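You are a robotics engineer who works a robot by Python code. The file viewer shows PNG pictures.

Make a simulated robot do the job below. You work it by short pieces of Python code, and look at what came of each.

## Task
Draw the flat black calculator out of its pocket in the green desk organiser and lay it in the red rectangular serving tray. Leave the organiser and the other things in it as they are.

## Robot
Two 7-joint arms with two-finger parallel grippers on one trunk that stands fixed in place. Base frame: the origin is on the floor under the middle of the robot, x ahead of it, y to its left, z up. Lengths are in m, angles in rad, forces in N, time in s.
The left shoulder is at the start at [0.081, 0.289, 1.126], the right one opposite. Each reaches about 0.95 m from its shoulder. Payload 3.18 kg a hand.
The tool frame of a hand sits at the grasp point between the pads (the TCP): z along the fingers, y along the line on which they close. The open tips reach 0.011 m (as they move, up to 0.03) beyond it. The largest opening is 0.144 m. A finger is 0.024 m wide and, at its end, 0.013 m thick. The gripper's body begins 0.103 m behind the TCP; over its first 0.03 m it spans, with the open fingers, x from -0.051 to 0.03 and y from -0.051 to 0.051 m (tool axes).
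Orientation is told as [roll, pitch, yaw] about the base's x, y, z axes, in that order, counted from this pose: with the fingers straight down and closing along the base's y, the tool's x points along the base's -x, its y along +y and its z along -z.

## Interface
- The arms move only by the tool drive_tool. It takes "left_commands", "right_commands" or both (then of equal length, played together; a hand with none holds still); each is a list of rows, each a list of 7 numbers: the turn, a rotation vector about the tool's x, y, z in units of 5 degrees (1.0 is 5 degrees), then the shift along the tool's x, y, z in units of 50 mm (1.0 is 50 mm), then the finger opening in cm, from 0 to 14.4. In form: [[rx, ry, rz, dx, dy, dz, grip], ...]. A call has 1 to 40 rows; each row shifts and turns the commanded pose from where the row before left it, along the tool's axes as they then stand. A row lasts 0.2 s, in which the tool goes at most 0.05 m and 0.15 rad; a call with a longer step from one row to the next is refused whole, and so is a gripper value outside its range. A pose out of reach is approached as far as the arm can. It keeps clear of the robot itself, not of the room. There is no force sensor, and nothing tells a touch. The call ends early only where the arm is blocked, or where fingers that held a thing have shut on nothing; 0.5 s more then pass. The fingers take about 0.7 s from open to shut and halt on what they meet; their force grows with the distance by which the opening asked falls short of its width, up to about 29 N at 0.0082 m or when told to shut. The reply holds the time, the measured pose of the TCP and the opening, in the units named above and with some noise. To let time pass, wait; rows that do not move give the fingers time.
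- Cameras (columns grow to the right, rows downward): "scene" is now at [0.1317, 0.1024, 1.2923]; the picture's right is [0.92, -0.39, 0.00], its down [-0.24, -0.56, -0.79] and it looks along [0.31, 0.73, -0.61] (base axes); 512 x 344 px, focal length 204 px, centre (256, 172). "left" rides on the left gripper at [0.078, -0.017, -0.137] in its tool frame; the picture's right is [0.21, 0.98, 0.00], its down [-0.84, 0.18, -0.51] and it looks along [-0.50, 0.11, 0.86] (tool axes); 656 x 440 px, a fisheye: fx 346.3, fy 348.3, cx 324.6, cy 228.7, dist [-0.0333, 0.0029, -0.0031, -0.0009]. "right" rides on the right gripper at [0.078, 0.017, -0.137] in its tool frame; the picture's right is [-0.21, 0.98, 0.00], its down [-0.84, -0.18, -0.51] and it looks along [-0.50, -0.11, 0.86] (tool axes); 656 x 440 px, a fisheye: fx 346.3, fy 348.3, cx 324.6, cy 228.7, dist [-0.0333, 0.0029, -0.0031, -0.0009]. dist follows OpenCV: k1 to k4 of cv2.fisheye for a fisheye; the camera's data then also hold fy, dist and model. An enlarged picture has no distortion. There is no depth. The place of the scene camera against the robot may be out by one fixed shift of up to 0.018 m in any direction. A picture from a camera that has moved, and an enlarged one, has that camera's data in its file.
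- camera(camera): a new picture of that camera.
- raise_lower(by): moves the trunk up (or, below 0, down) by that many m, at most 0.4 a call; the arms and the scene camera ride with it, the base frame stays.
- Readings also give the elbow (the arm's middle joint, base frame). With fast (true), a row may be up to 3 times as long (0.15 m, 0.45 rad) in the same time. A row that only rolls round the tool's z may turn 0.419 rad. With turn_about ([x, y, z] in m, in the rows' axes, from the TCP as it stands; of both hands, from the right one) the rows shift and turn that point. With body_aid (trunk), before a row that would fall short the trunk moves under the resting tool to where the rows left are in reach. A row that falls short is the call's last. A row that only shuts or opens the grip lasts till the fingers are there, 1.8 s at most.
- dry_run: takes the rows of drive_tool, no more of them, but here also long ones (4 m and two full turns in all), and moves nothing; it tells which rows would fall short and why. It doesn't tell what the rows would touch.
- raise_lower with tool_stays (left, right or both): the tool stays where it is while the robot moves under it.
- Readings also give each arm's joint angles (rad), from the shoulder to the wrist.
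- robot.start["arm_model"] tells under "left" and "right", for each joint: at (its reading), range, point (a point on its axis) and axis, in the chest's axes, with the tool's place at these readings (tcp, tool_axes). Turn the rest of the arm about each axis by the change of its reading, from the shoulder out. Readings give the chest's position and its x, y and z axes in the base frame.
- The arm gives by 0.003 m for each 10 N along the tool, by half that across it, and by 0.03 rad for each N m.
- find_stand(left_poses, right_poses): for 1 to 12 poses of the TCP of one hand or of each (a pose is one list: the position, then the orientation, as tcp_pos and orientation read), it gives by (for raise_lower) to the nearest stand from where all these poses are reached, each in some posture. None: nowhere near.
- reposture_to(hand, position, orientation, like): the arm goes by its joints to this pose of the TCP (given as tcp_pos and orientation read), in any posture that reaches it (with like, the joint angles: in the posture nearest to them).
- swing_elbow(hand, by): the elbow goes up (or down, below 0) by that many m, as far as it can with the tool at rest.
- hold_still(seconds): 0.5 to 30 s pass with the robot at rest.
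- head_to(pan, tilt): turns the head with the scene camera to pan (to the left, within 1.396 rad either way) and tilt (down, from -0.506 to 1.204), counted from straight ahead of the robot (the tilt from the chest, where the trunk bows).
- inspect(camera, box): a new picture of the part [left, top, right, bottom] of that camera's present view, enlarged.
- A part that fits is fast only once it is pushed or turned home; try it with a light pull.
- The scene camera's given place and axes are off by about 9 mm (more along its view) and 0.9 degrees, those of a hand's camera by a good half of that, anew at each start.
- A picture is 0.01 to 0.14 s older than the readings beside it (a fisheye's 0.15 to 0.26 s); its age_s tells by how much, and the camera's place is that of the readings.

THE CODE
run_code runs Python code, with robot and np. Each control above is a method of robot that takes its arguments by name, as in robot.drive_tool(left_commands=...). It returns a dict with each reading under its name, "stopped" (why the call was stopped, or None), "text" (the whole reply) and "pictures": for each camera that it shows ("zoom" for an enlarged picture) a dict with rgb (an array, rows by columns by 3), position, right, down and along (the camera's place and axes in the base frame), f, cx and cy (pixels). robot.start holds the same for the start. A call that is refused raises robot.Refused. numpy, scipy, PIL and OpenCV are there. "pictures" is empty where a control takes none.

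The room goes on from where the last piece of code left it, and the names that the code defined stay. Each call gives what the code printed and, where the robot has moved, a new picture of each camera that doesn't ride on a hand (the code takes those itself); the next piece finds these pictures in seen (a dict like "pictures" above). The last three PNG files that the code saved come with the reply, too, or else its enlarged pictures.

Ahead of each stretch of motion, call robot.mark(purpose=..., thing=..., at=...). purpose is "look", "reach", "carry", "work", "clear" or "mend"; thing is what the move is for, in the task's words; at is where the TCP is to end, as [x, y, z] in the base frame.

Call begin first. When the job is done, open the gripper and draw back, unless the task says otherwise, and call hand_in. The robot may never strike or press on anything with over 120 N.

Request:
begin()

```text
The code runs in /workdir/runs/start0.
time_s: 0.0
left_tcp_pos: [0.2723, 0.318, 1.1857]
left_orientation: [-0.002, -0.001, 0.004]
left_grip_width: 0.1438
left_joint angles: [0.157, 2.108, 0.913, 2.224, -1.382, 2.267, -2.908]
left_elbow: [0.0961, 0.5903, 1.3336]
right_tcp_pos: [0.4146, 0.0591, 1.2507]
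right_orientation: [0.0, 0.0, 0.001]
right_grip_width: 0.1437
right_joint angles: [2.594, -0.026, -1.616, 1.213, -1.525, 2.253, -2.63]
right_elbow: [0.3122, -0.2471, 1.4051]
trunk travel left (down, up): [-0.209, 0.161]
chest position: [0.0605, -0.0001, 1.1288]
chest axes: [[0.989, 0.0, -0.1478], [0.0, 1.0, 0.0], [0.1478, 0.0, 0.989]]
head pan, tilt: [1.173, 0.654]
at 0 s; pictures: scene
```

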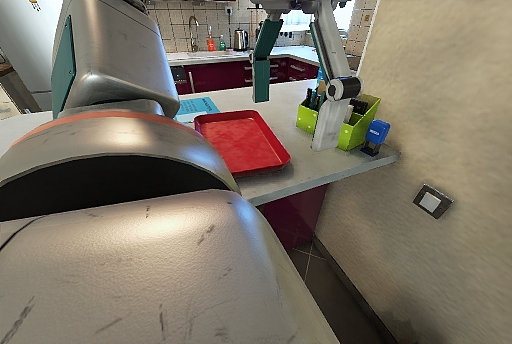

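```python
from PIL import Image
import json
print(robot.start.keys())
print(robot.start['text'])
print(robot.start['arm_model'])
def save(p,name):
    Image.fromarray(p['rgb']).save(name)
def info(p):
    return {k:v for k,v in p.items() if k!='rgb'}
s0=robot.start['pictures']['scene']; print(info(s0))
r=robot.inspect(camera='scene',box=[280,60,410,170]); z=r['pictures']['zoom']; save(z,'z0.png'); print(info(z), z['rgb'].shape)
r=robot.camera(camera='left'); l0=r['pictures']['left']; save(l0,'l0.png'); print(info(l0))
r=robot.camera(camera='right'); r0=r['pictures']['right']; save(r0,'r0.png'); print(info(r0))
```

```text
dict_keys(['stopped', 'text', 'time_s', 'left_tcp_pos', 'left_orientation', 'left_grip_width', 'left_joint angles', 'left_elbow', 'right_tcp_pos', 'right_orientation', 'right_grip_width', 'right_joint angles', 'right_elbow', 'trunk travel left (down, up)', 'chest position', 'chest axes', 'head pan, tilt', 'pictures', 'arm_model'])
time_s: 0.0
left_tcp_pos: [0.2723, 0.318, 1.1857]
left_orientation: [-0.002, -0.001, 0.004]
left_grip_width: 0.1438
left_joint angles: [0.157, 2.108, 0.913, 2.224, -1.382, 2.267, -2.908]
left_elbow: [0.0961, 0.5903, 1.3336]
right_tcp_pos: [0.4146, 0.0591, 1.2507]
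right_orientation: [0.0, 0.0, 0.001]
right_grip_width: 0.1437
right_joint angles: [2.594, -0.026, -1.616, 1.213, -1.525, 2.253, -2.63]
right_elbow: [0.3122, -0.2471, 1.4051]
trunk travel left (down, up): [-0.209, 0.161]
chest position: [0.0605, -0.0001, 1.1288]
chest axes: [[0.989, 0.0, -0.1478], [0.0, 1.0, 0.0], [0.1478, 0.0, 0.989]]
head pan, tilt: [1.173, 0.654]
{'left': {'at': [0.15638, 2.10783, 0.91246, 2.22407, -1.38248, 2.26736, -2.90824], 'range': [[-1.15192, 2.96706], [-0.40143, 2.56563], [-2.56563, 2.56563], [0.03491, 2.51327], [-2.86234, 2.86234], [-2.86234, 2.86234], [-3.00197, 3.00197]], 'point': [[0.02, 0.2156, 0.0], [0.02, 0.2886, 0.0], [0.0113, 0.3824, 0.0552], [0.0066, 0.5887, 0.2079], [0.0619, 0.5116, 0.2675], [0.1634, 0.3189, 0.3364], [0.1715, 0.3188, 0.282]], 'axis': [[0.0, -1.0, 0.0], [0.9878, 0.0, 0.1558], [0.0797, -0.8592, -0.5054], [0.8632, 0.313, -0.3961], [-0.4443, 0.8435, -0.3017], [0.1216, 0.8439, 0.5226], [-0.1486, 0.0017, 0.9889]], 'slides': [False, False, False, False, False, False, False], 'tcp': [0.2007, 0.3185, 0.0882], 'tool_axes': [[-0.9889, -0.0028, -0.1486], [-0.0025, 1.0, -0.0021], [0.1486, -0.0017, -0.9889]]}, 'right': {'at': [2.59338, -0.02531, -1.61652, 1.21388, -1.52577, 2.25235, -2.63091], 'range': [[-1.15192, 2.96706], [-0.40143, 2.56563], [-2.56563, 2.56563], [0.03491, 2.51327], [-2.86234, 2.86234], [-2.86234, 2.86234], [-3.00197, 3.00197]], 'point': [[0.02, -0.2156, 0.0], [0.02, -0.2886, 0.0], [0.0769, -0.2858, 0.0932], [0.2105, -0.2481, 0.3091], [0.2476, -0.1567, 0.3621], [0.2947, 0.0591, 0.4205], [0.3029, 0.0591, 0.3661]], 'axis': [[0.0, -1.0, 0.0], [0.8534, 0.0, -0.5212], [0.521, 0.0254, 0.8532], [-0.8531, 0.0456, 0.5197], [0.2062, 0.9446, 0.2556], [-0.3447, 0.7555, -0.5571], [0.1477, 0.0001, -0.989]], 'slides': [False, False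, False, False, False, False, False], 'tcp': [0.3318, 0.0591, 0.1722], 'tool_axes': [[-0.989, 0.0001, -0.1477], [0.0, 1.0, 0.0001], [0.1477, 0.0001, -0.989]]}}
{'position': array([0.1317, 0.1024, 1.2923]), 'right': array([ 0.9218, -0.3877,  0.    ]), 'down': array([-0.236 , -0.561 , -0.7934]), 'along': array([ 0.3076,  0.7314, -0.6086]), 'f': 203.5, 'cx': 256.0, 'cy': 172.0, 'age_s': 0.049}
{'position': array([0.1317, 0.1024, 1.2923]), 'right': array([ 0.9218, -0.3877,  0.    ]), 'down': array([-0.236 , -0.561 , -0.7934]), 'along': array([ 0.3076,  0.7314, -0.6086]), 'f': 636.5, 'cx': -22.3, 'cy': 350.3, 'age_s': 0.049} (344, 512, 3)
{'position': array([0.1941, 0.3014, 1.3241]), 'right': array([-0.2118,  0.9773, -0.0025]), 'down': array([0.8414, 0.1837, 0.5083]), 'along': array([ 0.4972,  0.1056, -0.8612]), 'f': 346.3, 'cx': 324.6, 'cy': 228.7, 'fy': 348.3, 'dist': array([-0.0333,  0.0029, -0.0031, -0.0009]), 'model': 'fisheye', 'age_s': 0.187}
{'position': array([0.3369, 0.0762, 1.3865]), 'right': array([2.083e-01, 9.781e-01, 5.000e-04]), 'down': array([ 0.8427, -0.1798,  0.5075]), 'along': array([ 0.4964, -0.1054, -0.8617]), 'f': 346.3, 'cx': 324.6, 'cy': 228.7, 'fy': 348.3, 'dist': array([-0.0333,  0.0029, -0.0031, -0.0009]), 'model': 'fisheye', 'age_s': 0.217}
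at 0 s; pictures: z0.png, l0.png, r0.png
```

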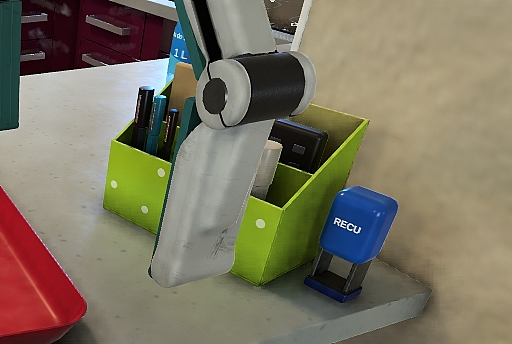

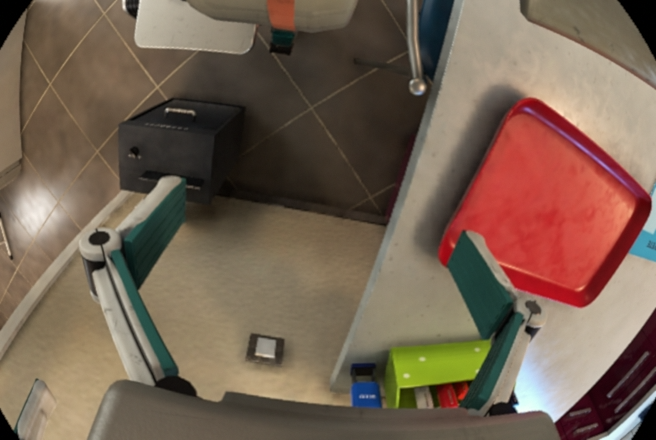

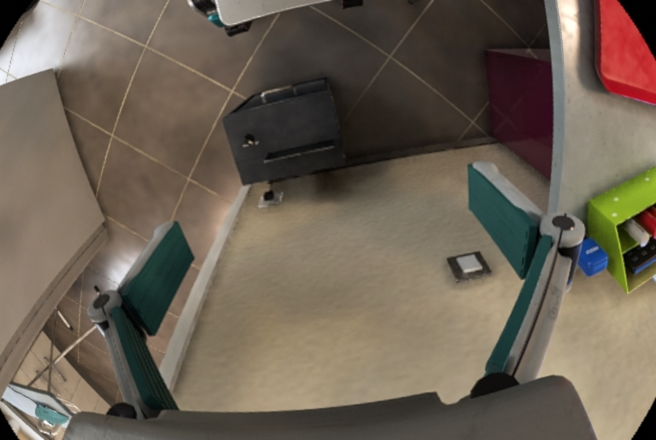

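```python
r=robot.inspect(camera='scene',box=[330,85,394,128]); z1=r['pictures']['zoom']; save(z1,'z1.png'); print(info(z1), z1['rgb'].shape)
r=robot.inspect(camera='left',box=[330,300,520,427]); z2=r['pictures']['zoom']; save(z2,'z2.png'); print(info(z2), z2['rgb'].shape)
r=robot.inspect(camera='right',box=[500,160,656,310]); z3=r['pictures']['zoom']; save(z3,'z3.png'); print(info(z3), z3['rgb'].shape)
```

```text
{'position': array([0.1317, 0.1024, 1.2923]), 'right': array([ 0.9218, -0.3877,  0.    ]), 'down': array([-0.236 , -0.561 , -0.7934]), 'along': array([ 0.3076,  0.7314, -0.6086]), 'f': 1628.1, 'cx': -592.0, 'cy': 696.0, 'age_s': 0.049} (344, 512, 3)
{'position': array([0.1941, 0.3014, 1.3241]), 'right': array([-0.2118,  0.9773, -0.0025]), 'down': array([0.8414, 0.1837, 0.5083]), 'along': array([ 0.4972,  0.1056, -0.8612]), 'f': 888.3, 'cx': -14.0, 'cy': -102.3, 'age_s': 0.187} (656, 656, 3)
{'position': array([0.3369, 0.0762, 1.3865]), 'right': array([2.083e-01, 9.781e-01, 5.000e-04]), 'down': array([ 0.8427, -0.1798,  0.5075]), 'along': array([ 0.4964, -0.1054, -0.8617]), 'f': 638.1, 'cx': -358.0, 'cy': 307.5, 'age_s': 0.217} (656, 656, 3)
at 0 s; pictures: z1.png, z2.png, z3.png
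```

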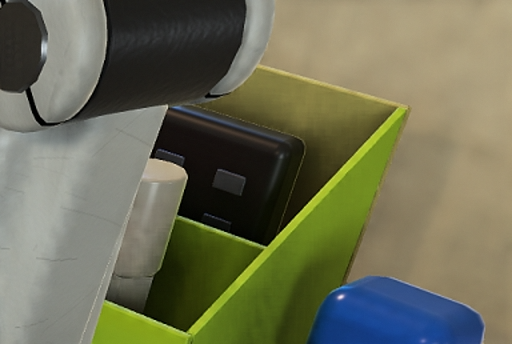

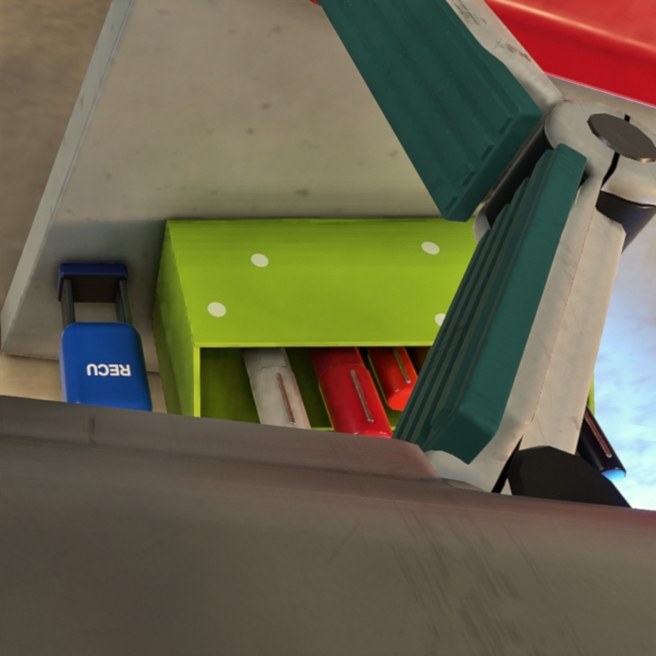

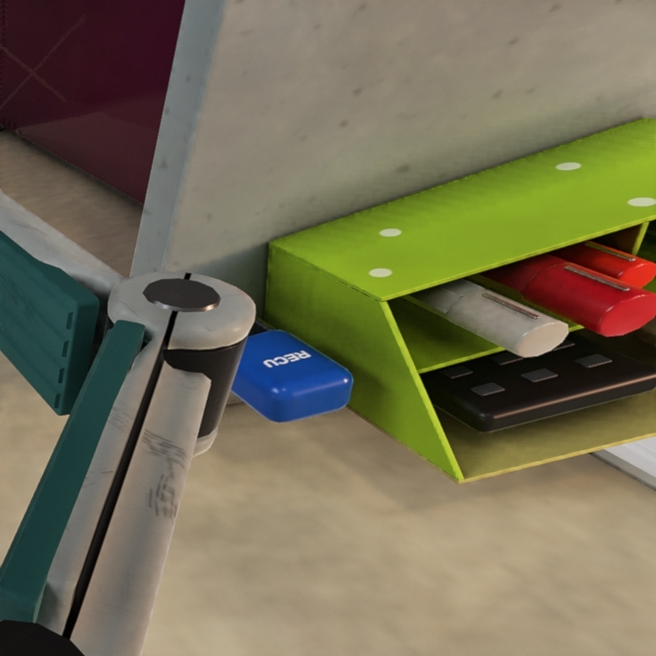

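```python
import cv2
from scipy.spatial.transform import Rotation as Rot
np.set_printoptions(precision=4,suppress=True,linewidth=150)
def ray(p,u,v):
    if p.get('model')=='fisheye':
        K=np.array([[p['f'],0,p['cx']],[0,p['fy'],p['cy']],[0,0,1.]])
        x,y=cv2.fisheye.undistortPoints(np.array([[[u,v]]],float),K,np.array(p['dist'],float))[0,0]
    else:
        x=(u-p['cx'])/p['f'];y=(v-p['cy'])/p.get('fy',p['f'])
    d=x*p['right']+y*p['down']+p['along']
    return np.array(p['position']),d/np.linalg.norm(d)
def proj(p,X):
    d=np.array(X)-p['position'];c=np.array([d@p['right'],d@p['down'],d@p['along']])
    if p.get('model')=='fisheye':
        r=np.hypot(c[0],c[1]);th=np.arctan2(r,c[2]);k=p['dist']
        td=th*(1+k[0]*th**2+k[1]*th**4+k[2]*th**6+k[3]*th**8)
        return np.array([p['cx']+p['f']*td*c[0]/r,p['cy']+p['fy']*td*c[1]/r])
    return np.array([p['cx']+p['f']*c[0]/c[2],p['cy']+p.get('fy',p['f'])*c[1]/c[2]])
def tri(*obs):
    A=np.zeros((3,3));b=np.zeros(3);rs=[]
    for p,u,v in obs:
        o,d=ray(p,u,v);M=np.eye(3)-np.outer(d,d);A+=M;b+=M@o;rs.append((o,M))
    X=np.linalg.solve(A,b)
    return X,np.array([np.linalg.norm(M@(X-o)) for o,M in rs])
def onz(p,u,v,z):
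    o,d=ray(p,u,v);return o+d*(z-o[2])/d[2]
z0=z
print('A',tri((z1,190,333),(z2,197,345),(z3,384,301)))
print('B',tri((z0,260,286),(z2,166,220),(z3,270,241)))
print('C',tri((z1,408,106),(z3,461,482)))
print('dot',tri((z0,261,223),(z2,217,310),(z3,380,272)))
print('dot2',tri((z2,260,260),(z3,390,233)))
print('dot3',tri((z2,430,248),(z3,568,166)))
print('calc corner',tri((z1,298,143),(z3,484,424)))
print('key',tri((z1,229,182),(z3,487,389)))
print('white top',tri((z1,160,170),(z3,545,340)))
print('switch',tri((s0,431,202),(l0,265,347),(r0,469,264)))
print('counter corner',tri((z0,431,290),(z2,2,352)))
```

```text
A (array([0.6511, 0.5289, 1.0103]), array([0.0069, 0.0042, 0.0046]))
B (array([0.6448, 0.5227, 0.9247]), array([0.0061, 0.0028, 0.0042]))
C (array([0.7681, 0.5594, 1.076 ]), array([0.0058, 0.0058]))
dot (array([0.6427, 0.543 , 0.9897]), array([0.0069, 0.0033, 0.0047]))
dot2 (array([0.6412, 0.5798, 0.9483]), array([0.0016, 0.0016]))
dot3 (array([0.6127, 0.6875, 0.9439]), array([0.0026, 0.0026]))
calc corner (array([0.7329, 0.5757, 1.0602]), array([0.006, 0.006]))
key (array([0.7241, 0.5958, 1.0385]), array([0.0058, 0.0058]))
white top (array([0.6682, 0.5849, 1.0565]), array([0.004, 0.004]))
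switch (array([0.8069, 0.2972, 0.8302]), array([0.0055, 0.0017, 0.0049]))
counter corner (array([0.7892, 0.4413, 0.9367]), array([0., 0.]))
at 0 s; pictures: none, as the robot has not moved
```

```python
r=robot.inspect(camera='scene',box=[270,0,450,121]); z4=r['pictures']['zoom']; save(z4,'z4.png')
r=robot.inspect(camera='scene',box=[160,85,310,186]); z5=r['pictures']['zoom']; save(z5,'z5.png')
r=robot.inspect(camera='right',box=[590,190,656,300]); z6=r['pictures']['zoom']; save(z6,'z6.png')
for n,uv in dict(t1=(527,97),t2=(651,197),t3=(585,306),t4=(439,258)).items():
    print(n,onz(l0,*uv,0.945))
```

```text
t1 [0.1782 0.5505 0.945 ]
t2 [0.2197 0.9186 0.945 ]
t3 [0.4768 0.8983 0.945 ]
t4 [0.4251 0.5143 0.945 ]
at 0 s; pictures: z4.png, z5.png, z6.png
```

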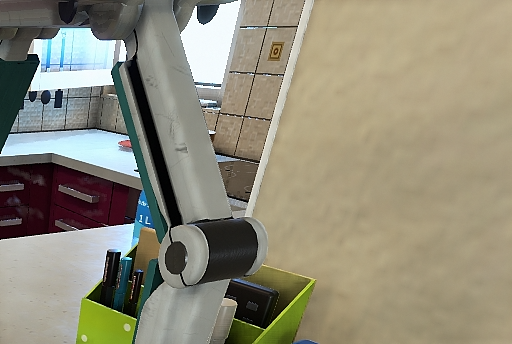

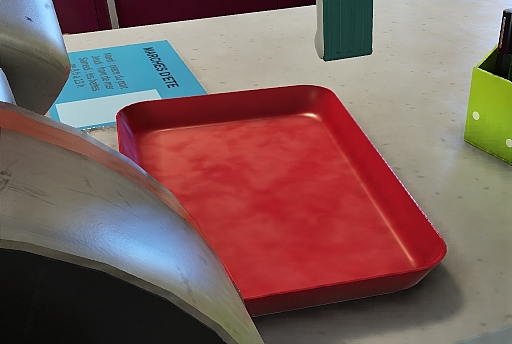

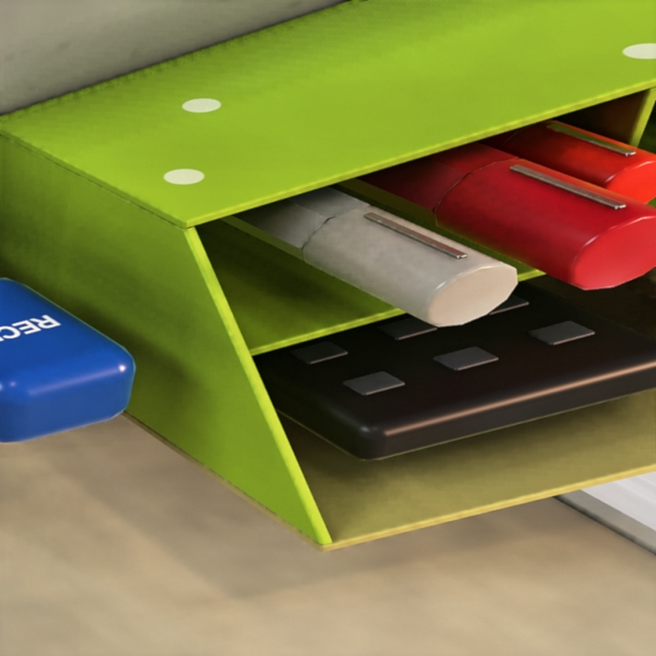

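```python
R0=np.diag([-1.,1,-1])
def Rof(o): return Rot.from_euler('xyz',o).as_matrix()@R0
def oof(R): return Rot.from_matrix(R@R0.T).as_euler('xyz')
def row(p0,Ra,p1,Rb,g):
    rv=Rot.from_matrix(Ra.T@Rb).as_rotvec()
    return [float(x) for x in (*(np.degrees(rv)/5),*(Ra.T@(np.array(p1)-np.array(p0))/0.05),g*100)]
def rows_of(p,R,poses):
    out=[]
    for q,S,g in poses:
        out.append(row(p,R,q,S,g));p,R=q,S
    return out
st=robot.start
P=np.array(st['left_tcp_pos']);Rc=Rof(st['left_orientation'])
yaw=np.radians(14.6)
# face plane estimate
n=np.array([np.cos(yaw),np.sin(yaw),0]);w=np.array([-np.sin(yaw),np.cos(yaw),0])
def onpl(p,u,v,X0,n):
    o,d=ray(p,u,v);return o+d*((X0-o)@n)/(d@n)
K0=np.array([0.7241,0.5958,1.0385])
for uv in [(374,383),(466,358),(562,333),(320,352),(372,432),(655,362)]:
    X=onpl(z6,*uv,K0,n);print(uv,X,(X-K0)@w)
poses=[([0.60,0.59,1.17],Rof([0,-0.3,yaw]),0.144),([0.715,0.625,1.045],Rof([0,-0.7,yaw]),0.144),([0.715,0.625,1.22],Rof([0,-0.7,yaw]),0.144),([0.36,0.68,0.95],Rof([0,0.87,-0.7]),0.144)]
r=robot.dry_run(left_commands=rows_of(P,Rc,poses));print(r['text'])
for y in [0.25,-0.15,-0.7,-1.2,-1.7,-2.2]:
    r=robot.find_stand(left_poses=[[0.715,0.625,1.045,0,-0.7,yaw],[0.715,0.625,1.22,0,-0.7,yaw],[0.35,0.68,0.94,0,0.87,y]]);print(y,r['text'])
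```

```text
(374, 383) [0.7252 0.5915 1.035 ] -0.004491046031969732
(466, 358) [0.718  0.6191 1.036 ] 0.024047170675467567
(562, 333) [0.7109 0.6465 1.0375] 0.052387097429059525
(320, 352) [0.725  0.5922 1.0151] -0.0037631709633149505
(372, 432) [0.73   0.5732 1.0541] -0.02340088133806207
(655, 362) [0.7096 0.6514 1.0586] 0.05741980089898467
left hand would fall short: row 1, 2, 3, 4 (row 1: joint 7 at its end (1 is at the shoulder); short by 0.373 m and 0.332 rad; another posture of the arm reaches the last pose; with body_aid the robot looks for a place from which the rows are in reach)
0.25 by: -0.1
-0.15 by: -0.1
-0.7 by: 0.0
-1.2 by: 0.0
-1.7 by: 0.0
-2.2 by: 0.0
at 0 s; pictures: scene
```

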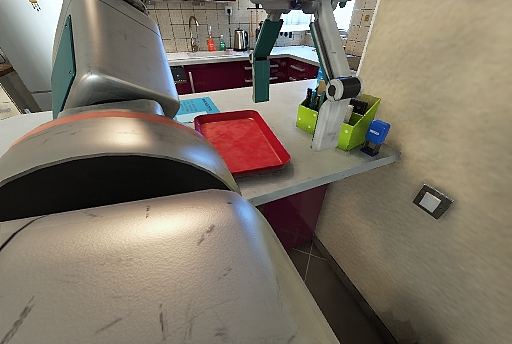

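```python
from scipy.optimize import least_squares
CH=np.array(st['chest axes']).T;CP=np.array(st['chest position'])
def fk(q,hand='left',cp=None,ch=None,pts=False):
    m=st['arm_model'][hand];cp=CP if cp is None else cp;ch=CH if ch is None else ch
    R=np.eye(3);t=np.zeros(3);J=[]
    for i in range(7):
        a=np.array(m['axis'][i]);a=a/np.linalg.norm(a);p=np.array(m['point'][i])
        J.append(cp+ch@(R@p+t))
        Ri=cv2.Rodrigues(a*(q[i]-m['at'][i]))[0]
        t=t+R@(p-Ri@p);R=R@Ri
    X=cp+ch@(R@np.array(m['tcp'])+t);RR=ch@R@np.array(m['tool_axes']).T
    return (X,RR,np.array(J)) if pts else (X,RR)
q0=np.array(st['left_joint angles']);print(fk(q0,pts=True))
def ik(p,R,qi,hand='left',cp=None,ch=None,wreg=0.002,margin=0.03):
    rg=np.array(st['arm_model'][hand]['range']);lo=rg[:,0]+margin;hi=rg[:,1]-margin
    qi=np.clip(qi,lo+1e-4,hi-1e-4)
    def f(q):
        X,S=fk(q,hand,cp,ch)
        return np.r_[X-p,0.3*Rot.from_matrix(S@R.T).as_rotvec(),wreg*(q-qi)]
    s=least_squares(f,qi,bounds=(lo,hi),max_nfev=60)
    return s.x,np.linalg.norm(s.fun[:6])
rng=np.random.default_rng(0)
def sols(p,o,hand='left',N=25,cp=None):
    rg=np.array(st['arm_model'][hand]['range']);out=[]
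    for k in range(N):
        q,e=ik(np.array(p),Rof(o),rng.uniform(rg[:,0],rg[:,1]),hand,cp)
        if e<0.002: out.append(q)
    out.sort(key=lambda q:(np.sign(q[5]),q[2]))
    return out
for name,p,o in [('hover',[0.60,0.59,1.17],[0,-0.3,yaw]),('grasp',[0.715,0.625,1.045],[0,-0.7,yaw]),('lift',[0.715,0.625,1.2],[0,-0.7,yaw])]:
    print(name)
    for q in sols(p,o): print(q,fk(q,pts=True)[2][3])
```

```text
(array([0.272 , 0.3183, 1.1866]), array([[-1.    , -0.0025,  0.0018],
       [-0.0025,  1.    , -0.0019],
       [-0.0018, -0.0019, -1.    ]]), array([[0.0803, 0.2155, 1.1258],
       [0.0803, 0.2885, 1.1258],
       [0.0798, 0.3823, 1.1817],
       [0.0976, 0.5886, 1.3335],
       [0.161 , 0.5114, 1.3843],
       [0.2715, 0.3187, 1.4376],
       [0.2715, 0.3186, 1.3826]]))
hover
[ 1.9085  1.0402 -0.9675  1.2699  2.5357 -2.8323  1.6348] [0.2796 0.5894 1.1821]
[-0.1864  2.3533  0.2809  1.271   2.725  -1.6137  0.7184] [0.195  0.5405 1.3642]
[-0.2077  2.31    0.3621  1.2705  2.6779 -1.6659  0.7697] [0.196  0.55   1.3531]
[-0.7158  2.0516  1.3509  1.2697  2.4296 -2.2322  1.1976] [0.2333 0.5971 1.2475]
[ 2.4746 -0.0893  1.8682  1.2705 -1.6013 -1.7082 -0.3203] [0.3524 0.2858 1.3696]
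[ 2.7992  0.126   2.4365  1.271  -2.3863 -1.3592 -0.1227] [0.2702 0.3544 1.4309]
[ 2.8437  0.9376 -2.5356  1.2681 -1.7126  1.8194  2.9006] [0.2025 0.5715 1.3219]
[ 2.844   0.9379 -2.5356  1.2687 -1.7128  1.8191  2.9011] [0.2025 0.5715 1.3219]
[ 2.0411  1.0749 -1.1893  1.2693 -2.8323  2.606   2.4599] [0.265  0.5949 1.1997]
[-0.3326  2.176   0.6837  1.2692 -1.7832  1.8659  2.8936] [0.2051 0.5766 1.3126]
[-0.3637  2.1556  0.7482  1.2696 -1.8391  1.9035  2.8855] [0.2074 0.5803 1.3052]
[1.8948 0.0102 0.944  1.2703 0.6056 2.8323 0.953 ] [0.4352 0.3175 1.2075]
[1.895  0.0104 0.944  1.2699 0.6057 2.8323 0.9532] [0.4352 0.3176 1.2076]
[1.8951 0.0102 0.9443 1.27   0.6053 2.8323 0.9529] [0.4351 0.3175 1.2076]
[2.6814 0.0159 2.2122 1.2706 0.2312 1.4668 2.0489] [0.3034 0.3194 1.4135]
[ 2.8442  0.1849  2.5356  1.2697 -0.14    1.331   2.3445] [0.2562 0.373  1.4347]
grasp
[ 2.4924  1.1269 -2.3609  1.4144  1.8436 -1.0809  0.8188] [0.2218 0.6078 1.233 ]
[ 2.0575  1.2146 -1.722   1.4146  1.7153 -1.3276  0.8714] [0.2288 0.6189 1.1731]
[ 1.8243  1.214  -1.402   1.4148  1.6671 -1.4327  0.8835] [0.2348 0.6188 1.1474]
[ 1.5038  1.1629 -0.942   1.4143  1.5941 -1.5985  0.893 ] [0.2479 0.6126 1.108 ]
[ 1.4452  1.144  -0.8507  1.4143  1.577  -1.6362  0.8935] [0.2515 0.6101 1.0991]
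[ 1.1758  0.466   0.3006  1.4144  1.0126 -2.3055  0.6408] [0.3705 0.4603 0.9854]
[-1.1219  1.9251  1.4717  1.4148  1.7073 -1.345   0.8737] [0.2297 0.6191 1.1689]
[ 2.5065  0.1146  2.3851  1.4144 -1.7504 -0.7289 -0.9257] [0.3498 0.3515 1.3643]
[ 2.5039  1.1214 -2.3803  1.4141 -1.8699  1.0716 -2.9025] [0.2218 0.607  1.2352]
[ 1.3287  1.0884 -0.6512  1.4134 -2.6681  1.7299  2.972 ] [0.2614 0.6022 1.0782]
[ 1.2266  1.0046 -0.44    1.4136 -2.8323  1.8466  2.8565] [0.2756 0.5886 1.0531]
[1.1317 0.6691 0.065  1.4141 2.8323 2.1903 2.3839] [0.3342 0.5159 0.9943]
[ 1.8742 -0.1294  1.4709  1.4144  1.5587  1.6232  1.5864] [0.4404 0.2724 1.1854]
[ 1.9835 -0.1323  1.6206  1.4143  1.4977  1.4853  1.5926] [0.4329 0.2714 1.2198]
[ 2.0476 -0.1262  1.7087  1.4146  1.4609  1.4034  1.5992] [0.4271 0.2734 1.2396]
lift
[ 2.2191  1.0447 -1.5576  1.1479  1.9012 -1.7032  0.8466] [0.2642 0.5876 1.2267]
[ 2.1218  1.0402 -1.3933  1.1481  1.8554 -1.7721  0.8652] [0.272  0.5869 1.2135]
[-0.3188  2.3661  0.332   1.1484  2.4659 -1.1037  0.5211] [0.2269 0.5361 1.351 ]
[ 1.6335  0.3739  0.3439  1.1482  0.8323 -2.5047  0.621 ] [0.4165 0.4313 1.1265]
[ 1.6519  0.3312  0.413   1.1479  0.7254 -2.484   0.5531] [0.4216 0.4187 1.1316]
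[ 1.6975  0.2471  0.5548  1.1485  0.4919 -2.4169  0.4012] [0.4297 0.3935 1.1449]
[ 1.7173  0.2179  0.6074  1.1485  0.4031 -2.3852  0.3429] [0.4318 0.3846 1.1509]
[ 1.874   0.0604  0.9497  1.1479 -0.1583 -2.1275 -0.0109] [0.4349 0.3358 1.1997]
[-0.5689  2.1542  0.9632  1.148   2.1006 -1.4329  0.7457] [0.2396 0.5781 1.2813]
[ 1.8886  0.05    0.9781  1.1483 -0.2019 -2.1042 -0.0366] [0.4344 0.3326 1.2042]
[ 2.2939 -0.0504  1.6842  1.1479 -1.1546 -1.5127 -0.4528] [0.3886 0.3012 1.3214]
[ 2.7344  0.2163  2.5317  1.1471 -2.3875 -0.9254 -0.3182] [0.2874 0.3842 1.4111]
[ 1.8631  0.9794 -0.9273  1.1471 -2.7254  1.9827  2.7434] [0.2989 0.5768 1.1765]
[ 1.6152  0.7369 -0.2554  1.1478  2.8323  2.3485  2.3055] [0.3568 0.5273 1.1274]
[ 1.6138  0.7326 -0.2471  1.1474  2.8213  2.3527  2.2981] [0.3576 0.5263 1.127 ]
[-0.2799  2.5356  0.0242  1.1469 -0.8404  0.9473  2.9406] [0.2331 0.4952 1.3854]
[1.7194 0.2156 0.612  1.1479 1.7419 2.3823 1.6847] [0.432  0.3839 1.1516]
[ 2.0764 -0.0346  1.3158  1.1479  1.3164  1.8199  1.7106] [0.4193 0.3061 1.2609]
at 0 s; pictures: none, as the robot has not moved
```

```python
def prof(N,ramp=3):
    v=np.array([min(1,(i+0.7)/ramp,(N-i-0.3)/ramp) for i in range(N)]);return np.cumsum(v)/v.sum()
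H=np.array([0.635,0.600,1.16]);a0=0.9
def path1(N=27):
    out=[]
    for s in prof(N):
        p=P+(H-P)*s+np.array([0,0,0.02])*np.sin(np.pi*s)
        Ry_=Rot.from_rotvec([0,0,(np.pi+yaw)*s]).as_matrix()
        T=Rot.from_rotvec(-w*a0*s).as_matrix()
        out.append((p,T@Ry_@R0,0.144+(0.12-0.144)*min(1,max(0,(s-0.5)*3))))
    return out
p1=path1();rows1=rows_of(P,Rc,p1)
print(oof(p1[-1][1]),max(np.linalg.norm(r[:3])*np.radians(5) for r in rows1))
print(robot.dry_run(left_commands=rows1)['text'])
q=q0.copy()
for i,(p,R,g) in enumerate(p1):
    q,e=ik(p,R,q)
    if i%3==2: print(i,q,round(e,4),fk(q,pts=True)[2][[3,5]].ravel())
qh=q
Y=np.pi+yaw
for yl in [Y,Y-0.4,Y-1.0,Y-1.9]:
    rest=[(np.array([0.705,0.62,1.05]),Rof([0,1.0,Y]),0.11),(np.array([0.705,0.62,1.22]),Rof([0,1.0,Y]),0.11),(np.array([0.5,0.66,1.2]),Rof([0,0.3,(Y+yl)/2]),0.11),(np.array([0.37,0.70,0.95]),Rof([0,-0.57,yl]),0.11)]
    print(yl,robot.dry_run(left_commands=rows_of(P,Rc,p1+rest))['text'])
    q=qh
    for p,R,g in rest:
        q,e=ik(p,R,q);print('  ',q,round(e,4),fk(q,pts=True)[2][[3,5]].ravel())
```

```text
[ 0.      0.9    -2.8868] 0.1439936575647829
every row is in reach
2 [ 0.1773  2.0946  0.8561  2.1963 -1.482   2.2714 -2.7436] 0.0 [0.0949 0.5919 1.3289 0.2824 0.3336 1.4387]
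5 [ 0.1943  2.0626  0.7824  2.1464 -1.6415  2.2534 -2.4234] 0.0 [0.0937 0.5989 1.318  0.3003 0.3614 1.4394]
8 [ 0.1806  2.0193  0.743   2.0995 -1.7849  2.2068 -2.0718] 0.0 [0.0976 0.6073 1.3034 0.3188 0.3892 1.4353]
11 [ 0.1387  1.965   0.7337  2.0557 -1.9167  2.1366 -1.6968] 0.0 [0.105  0.6165 1.2847 0.3381 0.4173 1.4258]
14 [ 0.071   1.9048  0.7481  2.0127 -2.0336  2.0391 -1.3027] 0.0 [0.1139 0.6254 1.263  0.3585 0.4457 1.4106]
17 [-0.0193  1.8465  0.7779  1.9663 -2.1274  1.9059 -0.8891] 0.0 [0.1223 0.6328 1.2406 0.3803 0.4744 1.3898]
20 [-0.1274  1.7994  0.8126  1.9107 -2.1911  1.7305 -0.4538] 0.0 [0.1295 0.6379 1.2206 0.4039 0.5037 1.364 ]
23 [-0.2491  1.7712  0.8454  1.8389 -2.2237  1.5144  0.0037] 0.0 [0.1363 0.6405 1.2058 0.4294 0.5334 1.3343]
26 [-0.3241  1.7659  0.8633  1.7883 -2.2301  1.3769  0.2722] 0.0 [0.1411 0.641  1.2002 0.4448 0.5505 1.3161]
3.3964107243809654 every row is in reach
   [-0.6502  1.8015  0.8235  1.7071 -2.3421  0.8946  0.6311] 0.0 [0.1707 0.6376 1.1843 0.5007 0.5668 1.1858]
   [-0.4414  1.9553  0.9176  1.5049 -2.0845  1.166   0.2653] 0.0 [0.1848 0.6166 1.2479 0.5007 0.5668 1.3557]
   [ 0.0444  2.0225  0.4704  1.3455 -1.9585  2.0898 -0.4848] 0.0 [0.1258 0.6098 1.2936 0.4283 0.6414 1.4398]
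   [-0.4424  2.0246  0.1259  1.1956 -1.8985  2.3343 -0.9042] 0.0 [0.1969 0.6139 1.244  0.5011 0.7342 1.1613]
2.9964107243809655 every row is in reach
   [-0.6502  1.8015  0.8235  1.7071 -2.3421  0.8946  0.6311] 0.0 [0.1707 0.6376 1.1843 0.5007 0.5668 1.1858]
   [-0.4414  1.9553  0.9176  1.5049 -2.0845  1.166   0.2653] 0.0 [0.1848 0.6166 1.2479 0.5007 0.5668 1.3557]
   [ 0.0322  2.0098  0.4863  1.3057 -1.926   2.1026 -0.7142] 0.0 [0.1272 0.6118 1.2894 0.426  0.656  1.4398]
   [-0.3522  2.0482  0.0791  1.3879 -1.9892  2.2234 -1.0596] 0.0 [0.1889 0.6106 1.2596 0.5041 0.6805 1.1613]
2.3964107243809654 every row is in reach
   [-0.6502  1.8015  0.8235  1.7071 -2.3421  0.8946  0.6311] 0.0 [0.1707 0.6376 1.1843 0.5007 0.5668 1.1858]
   [-0.4414  1.9553  0.9176  1.5049 -2.0845  1.166   0.2653] 0.0 [0.1848 0.6166 1.2479 0.5007 0.5668 1.3557]
   [-0.0099  2.0122  0.5074  1.2226 -1.8702  2.1395 -1.0788] 0.0001 [0.1339 0.6111 1.2887 0.4281 0.678  1.4398]
   [-0.1098  2.0344 -0.0636  1.7179 -2.16    2.0456 -1.2724] 0.0 [0.1515 0.6149 1.2735 0.4697 0.6082 1.1613]
1.4964107243809655 every row is in reach
   [-0.6502  1.8015  0.8235  1.7071 -2.3421  0.8946  0.6311] 0.0 [0.1707 0.6376 1.1843 0.5007 0.5668 1.1858]
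   [-0.4414  1.9553  0.9176  1.5049 -2.0845  1.166   0.2653] 0.0 [0.1848 0.6166 1.2479 0.5007 0.5668 1.3557]
   [-0.1182  2.065   0.517   1.0519 -1.7904  2.2436 -1.6784] 0.0001 [0.1555 0.6016 1.2984 0.4431 0.7075 1.4397]
   [ 0.4051  2.1422 -0.5728  2.129  -2.2203  1.4719 -1.6   ] 0.0001 [0.0593 0.6038 1.3091 0.3601 0.5649 1.1613]
at 0 s; pictures: scene
```

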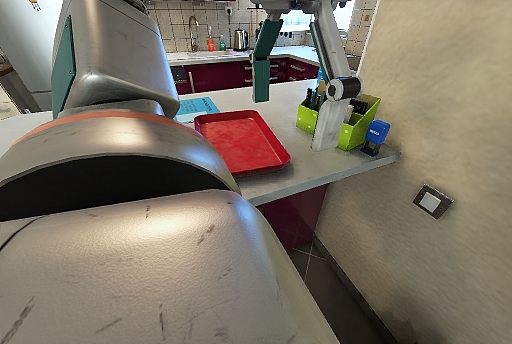

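```python
robot.mark(purpose='reach',thing='flat black calculator',at=[float(x) for x in H])
r=robot.drive_tool(left_commands=rows1);print(r['text'],r['stopped'])
m1=r
Pc,Rcc=p1[-1][0],p1[-1][1]
rr=robot.camera(camera='left');l1=rr['pictures']['left'];save(l1,'l1.png');print(rr['text'],info(l1))
c=proj(l1,[0.70,0.63,1.05]);print(c)
z7=robot.inspect(camera='left',box=[int(c[0]-130),int(c[1]-130),int(c[0]+130),int(c[1]+130)])['pictures']['zoom'];save(z7,'z7.png')
z8=robot.inspect(camera='scene',box=[285,75,405,156])['pictures']['zoom'];save(z8,'z8.png')
```

```text
time_s: 5.9
left_tcp_pos: [0.6352, 0.5997, 1.1621]
left_orientation: [0.006, 0.898, -2.883]
left_grip_width: 0.1215
left_joint angles: [-0.283, 1.77, 0.819, 1.789, -2.217, 1.368, 0.276]
left_elbow: [0.1395, 0.6397, 1.2029]
right_tcp_pos: [0.4146, 0.0591, 1.2507]
right_orientation: [0.0, 0.0, 0.001]
right_grip_width: 0.1437
right_joint angles: [2.594, -0.024, -1.616, 1.215, -1.525, 2.251, -2.63]
right_elbow: [0.3122, -0.2471, 1.4051]
left joints allow a turn about the tool's z of: [3.316, -2.793]
trunk travel left (down, up): [-0.209, 0.161]
chest position: [0.0604, -0.0001, 1.129]
chest axes: [[0.9891, 0.0, -0.1473], [0.0, 1.0, 0.0], [0.1473, 0.0, 0.9891]]
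head pan, tilt: [1.173, 0.654] None
taken {'position': array([0.5734, 0.6024, 1.3062]), 'right': array([ 0.37  , -0.9138,  0.1672]), 'down': array([-0.8469, -0.4058, -0.3436]), 'along': array([ 0.3818, -0.0144, -0.9241]), 'f': 346.3, 'cx': 324.6, 'cy': 228.7, 'fy': 348.3, 'dist': array([-0.0333,  0.0029, -0.0031, -0.0009]), 'model': 'fisheye', 'age_s': 0.199}
[298.9521 191.7519]
at 6 s; pictures: scene, l1.png, z7.png, z8.png
```

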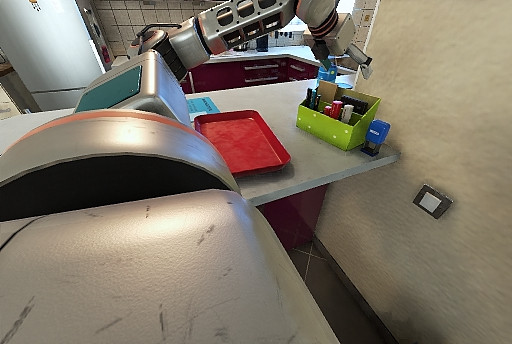

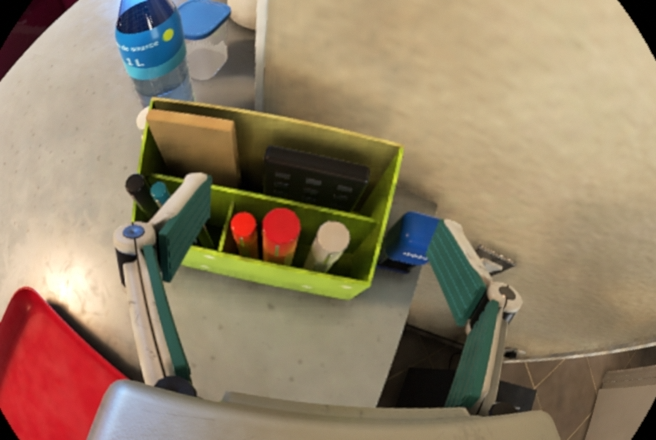

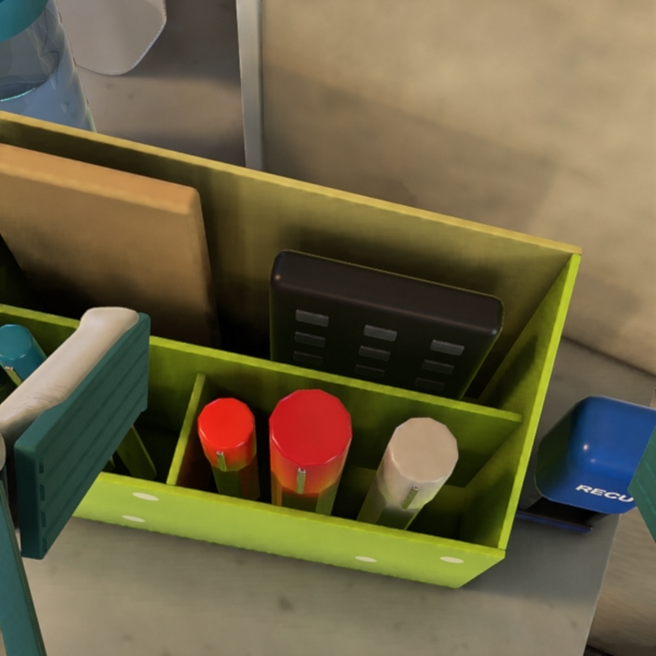

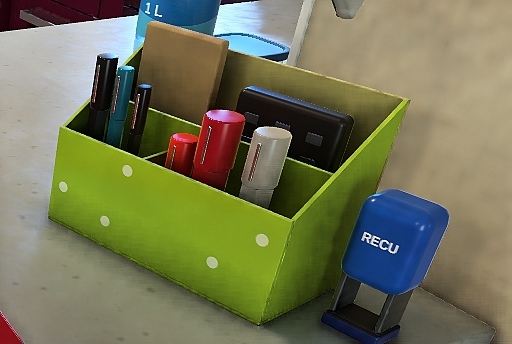

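```python
def gam(p,name,g=0.6,sc=1):
    im=(255*(p['rgb']/255.)**g).astype(np.uint8)
    if sc!=1: im=cv2.resize(im,None,fx=sc,fy=sc,interpolation=cv2.INTER_CUBIC)
    Image.fromarray(im).save(name)
z9=robot.inspect(camera='left',box=[250,125,410,285])['pictures']['zoom'];gam(z9,'z9.png')
z10=robot.inspect(camera='scene',box=[318,86,386,132])['pictures']['zoom'];gam(z10,'z10.png',sc=2)
z11=robot.inspect(camera='left',box=[110,80,270,290])['pictures']['zoom'];gam(z11,'z11.png',0.8)
print(info(z9),info(z10),info(z11))
```

```text
{'position': array([0.5734, 0.6024, 1.3062]), 'right': array([ 0.37  , -0.9138,  0.1672]), 'down': array([-0.8469, -0.4058, -0.3436]), 'along': array([ 0.3818, -0.0144, -0.9241]), 'f': 1344.6, 'cx': 305.0, 'cy': 427.5, 'age_s': 0.199} {'position': array([0.1315, 0.1024, 1.2925]), 'right': array([ 0.9218, -0.3877,  0.    ]), 'down': array([-0.236 , -0.5611, -0.7934]), 'along': array([ 0.3076,  0.7314, -0.6087]), 'f': 1522.0, 'cx': -461.9, 'cy': 643.1, 'age_s': 0.027} {'position': array([0.5734, 0.6024, 1.3062]), 'right': array([ 0.37  , -0.9138,  0.1672]), 'down': array([-0.8469, -0.4058, -0.3436]), 'along': array([ 0.3818, -0.0144, -0.9241]), 'f': 867.3, 'cx': 741.7, 'cy': 474.5, 'age_s': 0.199}
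at 6 s; pictures: z9.png, z10.png, z11.png
```

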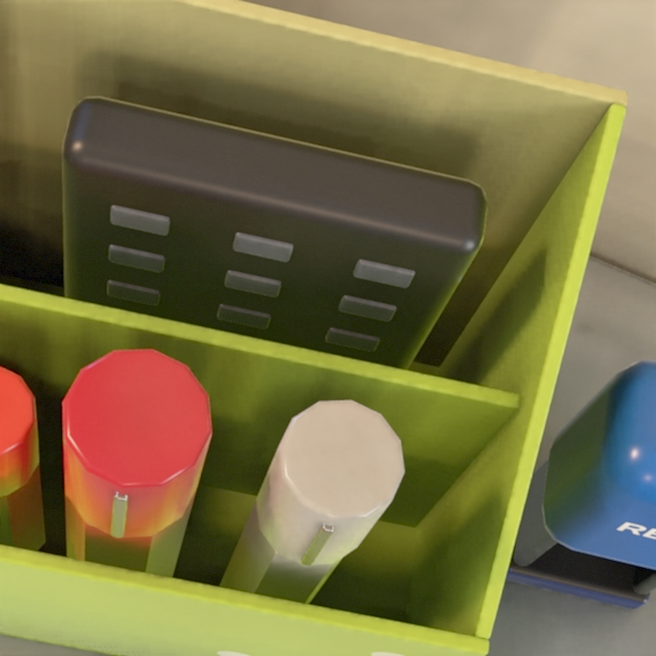

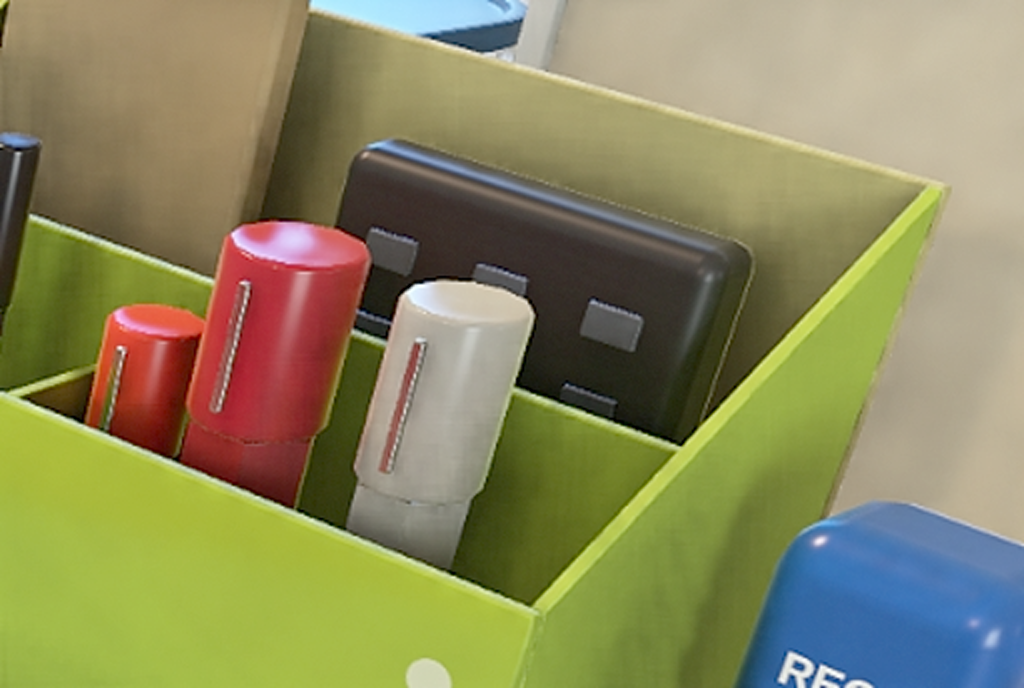

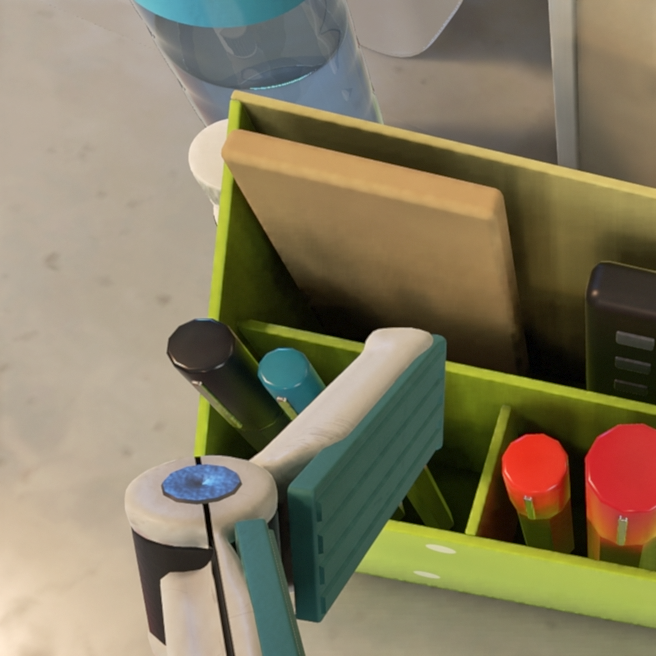

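```python
z12=robot.inspect(camera='left',box=[400,200,540,340])['pictures']['zoom'];gam(z12,'z12.png',0.8)
z13=robot.inspect(camera='left',box=[0,270,170,440])['pictures']['zoom'];gam(z13,'z13.png',0.8)
z14=robot.inspect(camera='scene',box=[185,100,305,181])['pictures']['zoom'];gam(z14,'z14.png',0.8,2)
```

```text
at 6 s; pictures: z12.png, z13.png, z14.png
```

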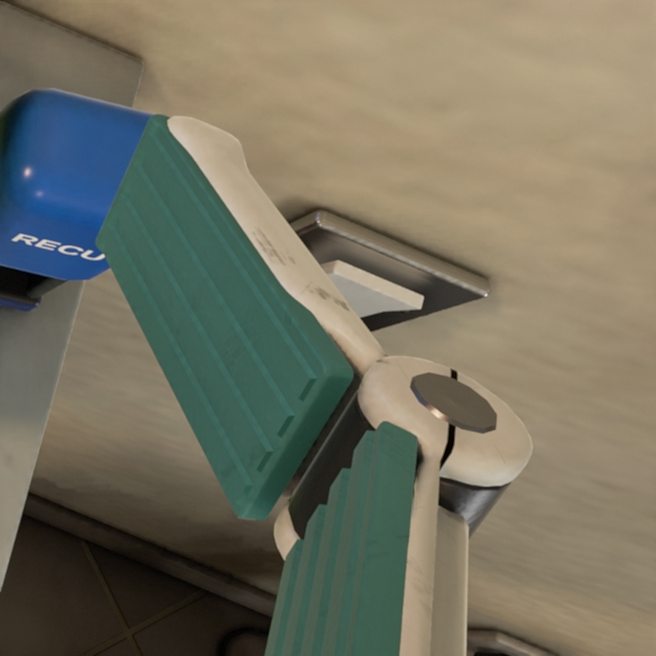

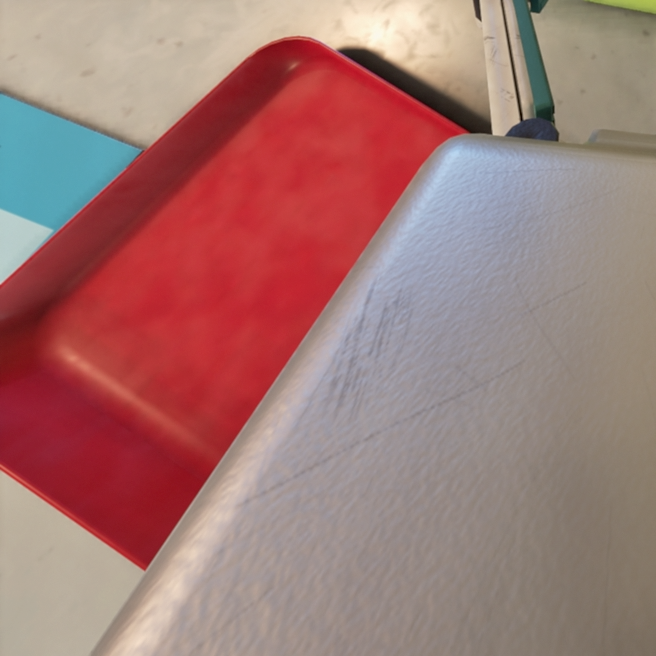

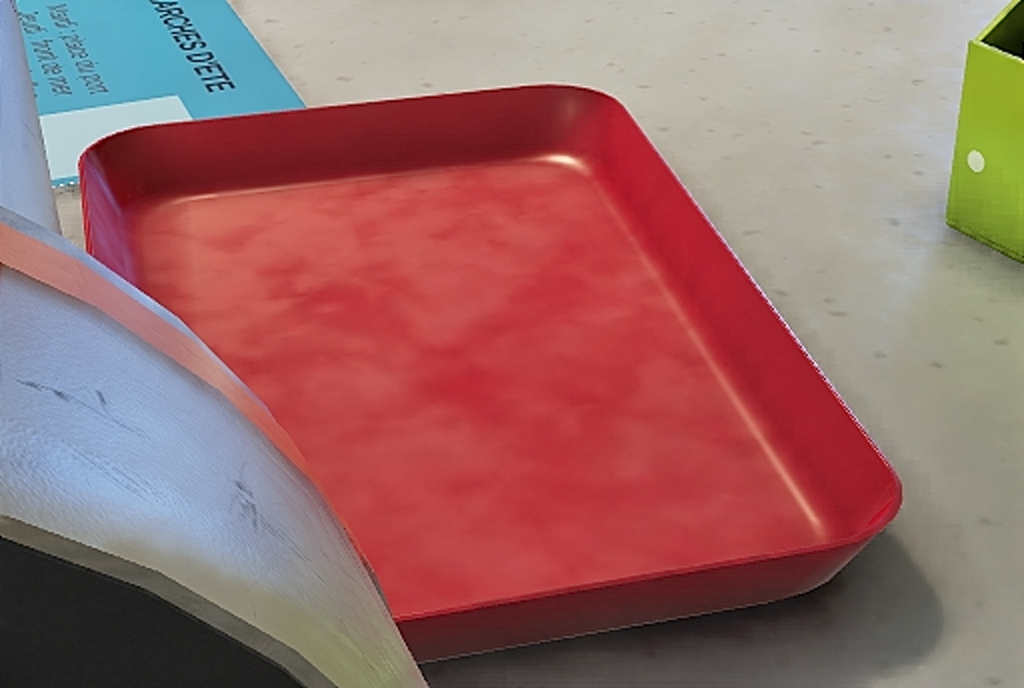

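```python
def h(u,v): return (u/2-.25,v/2-.25)
OBS={
'A':[('s',z10,*h(540,616)),('l',z9,488,645),('l',z2,194,343),('r',z6,186,227)],
'C':[('s',z10,*h(950,186)),('l',z9,626,94),('r',z6,322,549)],
'D':[('s',z10,*h(680,448)),('l',z9,518,401),('r',z6,252,352)],
'k1':[('s',z10,*h(611,325)),('l',z9,384,274),('r',z6,374,383)],
'k2':[('l',z9,262,248),('r',z6,466,358)],
'k3':[('s',z10,*h(392,252)),('l',z9,139,221),('r',z6,562,333)],
'k1b':[('l',z9,367,309),('r',z6,320,352)],
'white':[('s',z10,*h(468,301)),('l',z9,343,457),('r',z6,472,294)],
'red':[('s',z10,*h(299,244)),('l',z9,137,417)],
'orange':[('s',z10,*h(157,320)),('l',z7,226,424)],
'dot1':[('s',z8,262,240),('l',z2,217,310),('r',z6,184,177),('l',z7,452,560)],
'dot2':[('s',z8,211,262),('l',z2,260,260),('r',z6,201,105),('l',z7,366,559)],
'dot3':[('s',z8,105,221),('l',z2,430,248),('r',z3,568,166),('l',z7,133,518)],
'dot4':[('s',z8,127,171),('l',z7,145,497),('r',z3,643,202)],
'B':[('s',z8,260,324),('l',z2,166,220),('r',z3,270,241),('l',z7,458,587)],
'pad':[('s',z8,223,43),('l',z7,190,212)],
'blackpen':[('s',z8,107,57),('l',z11,200,345)],
'tealpen':[('s',z8,126,69),('l',z11,284,370)],
'switch':[('s',s0,431,202),('l',l0,265,347),('r',r0,469,264)],
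'cc':[('s',z0,431,290),('l',z2,2,352),('l',z12,142,60)],
}
def corr(p,e):
    M=np.array([p['right'],p['down'],p['along']]).T
    q=dict(p);q['position']=p['position']+M@e[:3];M2=M@cv2.Rodrigues(np.array(e[3:6],float))[0]
    q['right'],q['down'],q['along']=M2.T;return q
def bundle(OBS,extra=None):
    names=list(OBS);X0=np.array([tri(*[o[1:] for o in OBS[k]])[0] for k in names])
    def f(x):
        E=dict(s=x[:6],l=x[6:12],r=x[12:18]);X=dict(zip(names,x[18:].reshape(-1,3)));res=[]
        for k in names:
            for c,p,u,v in OBS[k]:
                res+=list((proj(corr(p,E[c]),X[k])-[u,v])/p['f']/0.0018)
        res+=list(E['s']/[.006,.006,.009,.01,.01,.01])+list(E['l']/[.003,.003,.004,.006,.006,.006])+list(E['r']/[.003,.003,.004,.006,.006,.006])
        res+=list((X['A']-X['B'])[:2]/0.001)+[(X['k1']-X['k3'])[2]/0.0007]
        if extra: res+=extra(E,X)
        return np.array(res)
    s=least_squares(f,np.r_[np.zeros(18),X0.ravel()],x_scale=0.01)
    x=s.x;cov=np.linalg.inv(s.jac.T@s.jac);sd=np.sqrt(np.diag(cov))
    print('rms',np.sqrt(np.mean(s.fun**2)),'max',abs(s.fun).max())
    return dict(s=x[:6],l=x[6:12],r=x[12:18]),dict(zip(names,x[18:].reshape(-1,3))),dict(zip(names,sd[18:].reshape(-1,3)))
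E,X,SD=bundle(OBS);print(E)
for a,b in [('dot1','dot3'),('dot1','dot4'),('k1','k3')]:
    d=X[b]-X[a];print(np.degrees(np.arctan2(-d[0],d[1])))
d=X['C']-X['A'];print(np.degrees(np.arctan2(d[1],d[0])))
for k in X: print(k,X[k],SD[k],'n,w',round((X[k]-X['A'])@n,4),round((X[k]-X['A'])@w,4))
# finger geometry in the tool frame
Pm=np.array(m1['left_tcp_pos']);Rm=Rof(m1['left_orientation']);g=m1['left_grip_width']
for e in [np.zeros(6),E['l']]:
  for p,uvs,sg in [(z11,[(445,338),(443,445),(312,478),(320,618)],-1),(z12,[(152,117),(97,243),(335,368),(240,517)],1)]:
    for uv in uvs:
        print(sg,uv,Rm.T@(onpl(corr(p,e),*uv,Pm+Rm[:,1]*sg*g/2,Rm[:,1])-Pm))
```

```text
rms 0.6555598265523045 max 2.22925158387306
{'s': array([ 0.0053,  0.0038,  0.0015, -0.013 ,  0.0081,  0.0015]), 'l': array([ 0.0023, -0.0018, -0.0046, -0.0009, -0.0021,  0.0073]), 'r': array([-0.0005,  0.0022,  0.0029, -0.0104, -0.0054, -0.0039])}
12.555598237541751
12.878834744541217
12.774271609257267
12.654602537488165
A [0.6703 0.5342 0.9947] [0.0022 0.0009 0.0036] n,w 0.0 0.0
C [0.7842 0.5598 1.0639] [0.0029 0.0014 0.0034] n,w 0.1166 -0.004
D [0.7212 0.5528 1.0194] [0.0025 0.0012 0.0035] n,w 0.0539 0.0051
k1 [0.7357 0.594  1.0281] [0.0027 0.0014 0.0036] n,w 0.0783 0.0414
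k2 [0.7292 0.6234 1.0277] [0.0027 0.0015 0.0036] n,w 0.0794 0.0714
k3 [0.7225 0.6522 1.0282] [0.0027 0.0016 0.0036] n,w 0.0802 0.101
k1b [0.7356 0.5942 1.0081] [0.0027 0.0014 0.0037] n,w 0.0783 0.0416
white [0.6813 0.5873 1.0436] [0.0023 0.0013 0.0034] n,w 0.024 0.0486
red [0.6708 0.6307 1.0443] [0.0024 0.0015 0.0037] n,w 0.0248 0.0933
orange [0.6678 0.6663 1.0146] [0.0025 0.0017 0.004 ] n,w 0.0308 0.1284
dot1 [0.6642 0.552  0.9721] [0.0022 0.001  0.0038] n,w -0.0015 0.0187
dot2 [0.6562 0.5883 0.9355] [0.0022 0.0011 0.004 ] n,w -0.0001 0.0559
dot3 [0.6303 0.7043 0.9271] [0.0023 0.0018 0.0043] n,w 0.0041 0.1747
dot4 [0.6327 0.6896 0.9819] [0.0023 0.0018 0.004 ] n,w 0.0028 0.1598
B [0.6697 0.5337 0.9016] [0.0022 0.0009 0.0042] n,w -0.0007 -0.0004
pad [0.7154 0.6996 1.079 ] [0.003  0.0022 0.0039] n,w 0.0853 0.1487
blackpen [0.6465 0.7619 1.0582] [0.0026 0.0026 0.0039] n,w 0.0343 0.2264
tealpen [0.6512 0.7392 1.0536] [0.0025 0.0024 0.0039] n,w 0.0331 0.2032
switch [0.833  0.2941 0.8095] [0.006  0.0017 0.0067] n,w 0.0969 -0.2734
cc [0.8526 0.4559 0.8965] [0.0034 0.0012 0.0045] n,w 0.1566 -0.1217
-1 (445, 338) [ 0.0029 -0.0607  0.0226]
-1 (443, 445) [-0.0222 -0.0607  0.0244]
-1 (312, 478) [ 0.0071 -0.0607 -0.0377]
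-1 (320, 618) [-0.0176 -0.0607 -0.0371]
1 (152, 117) [0.005  0.0607 0.019 ]
1 (97, 243) [-0.0178  0.0607  0.0187]
1 (335, 368) [ 0.008   0.0607 -0.0401]
1 (240, 517) [-0.015   0.0607 -0.0394]
-1 (445, 338) [ 0.0054 -0.0607  0.0239]
-1 (443, 445) [-0.0201 -0.0607  0.0252]
-1 (312, 478) [ 0.0099 -0.0607 -0.0382]
-1 (320, 618) [-0.0151 -0.0607 -0.038 ]
1 (152, 117) [0.0097 0.0607 0.0133]
1 (97, 243) [-0.013   0.0607  0.0134]
1 (335, 368) [ 0.0126  0.0607 -0.0447]
1 (240, 517) [-0.0103  0.0607 -0.0438]
at 6 s; pictures: none, as the robot has not moved
```

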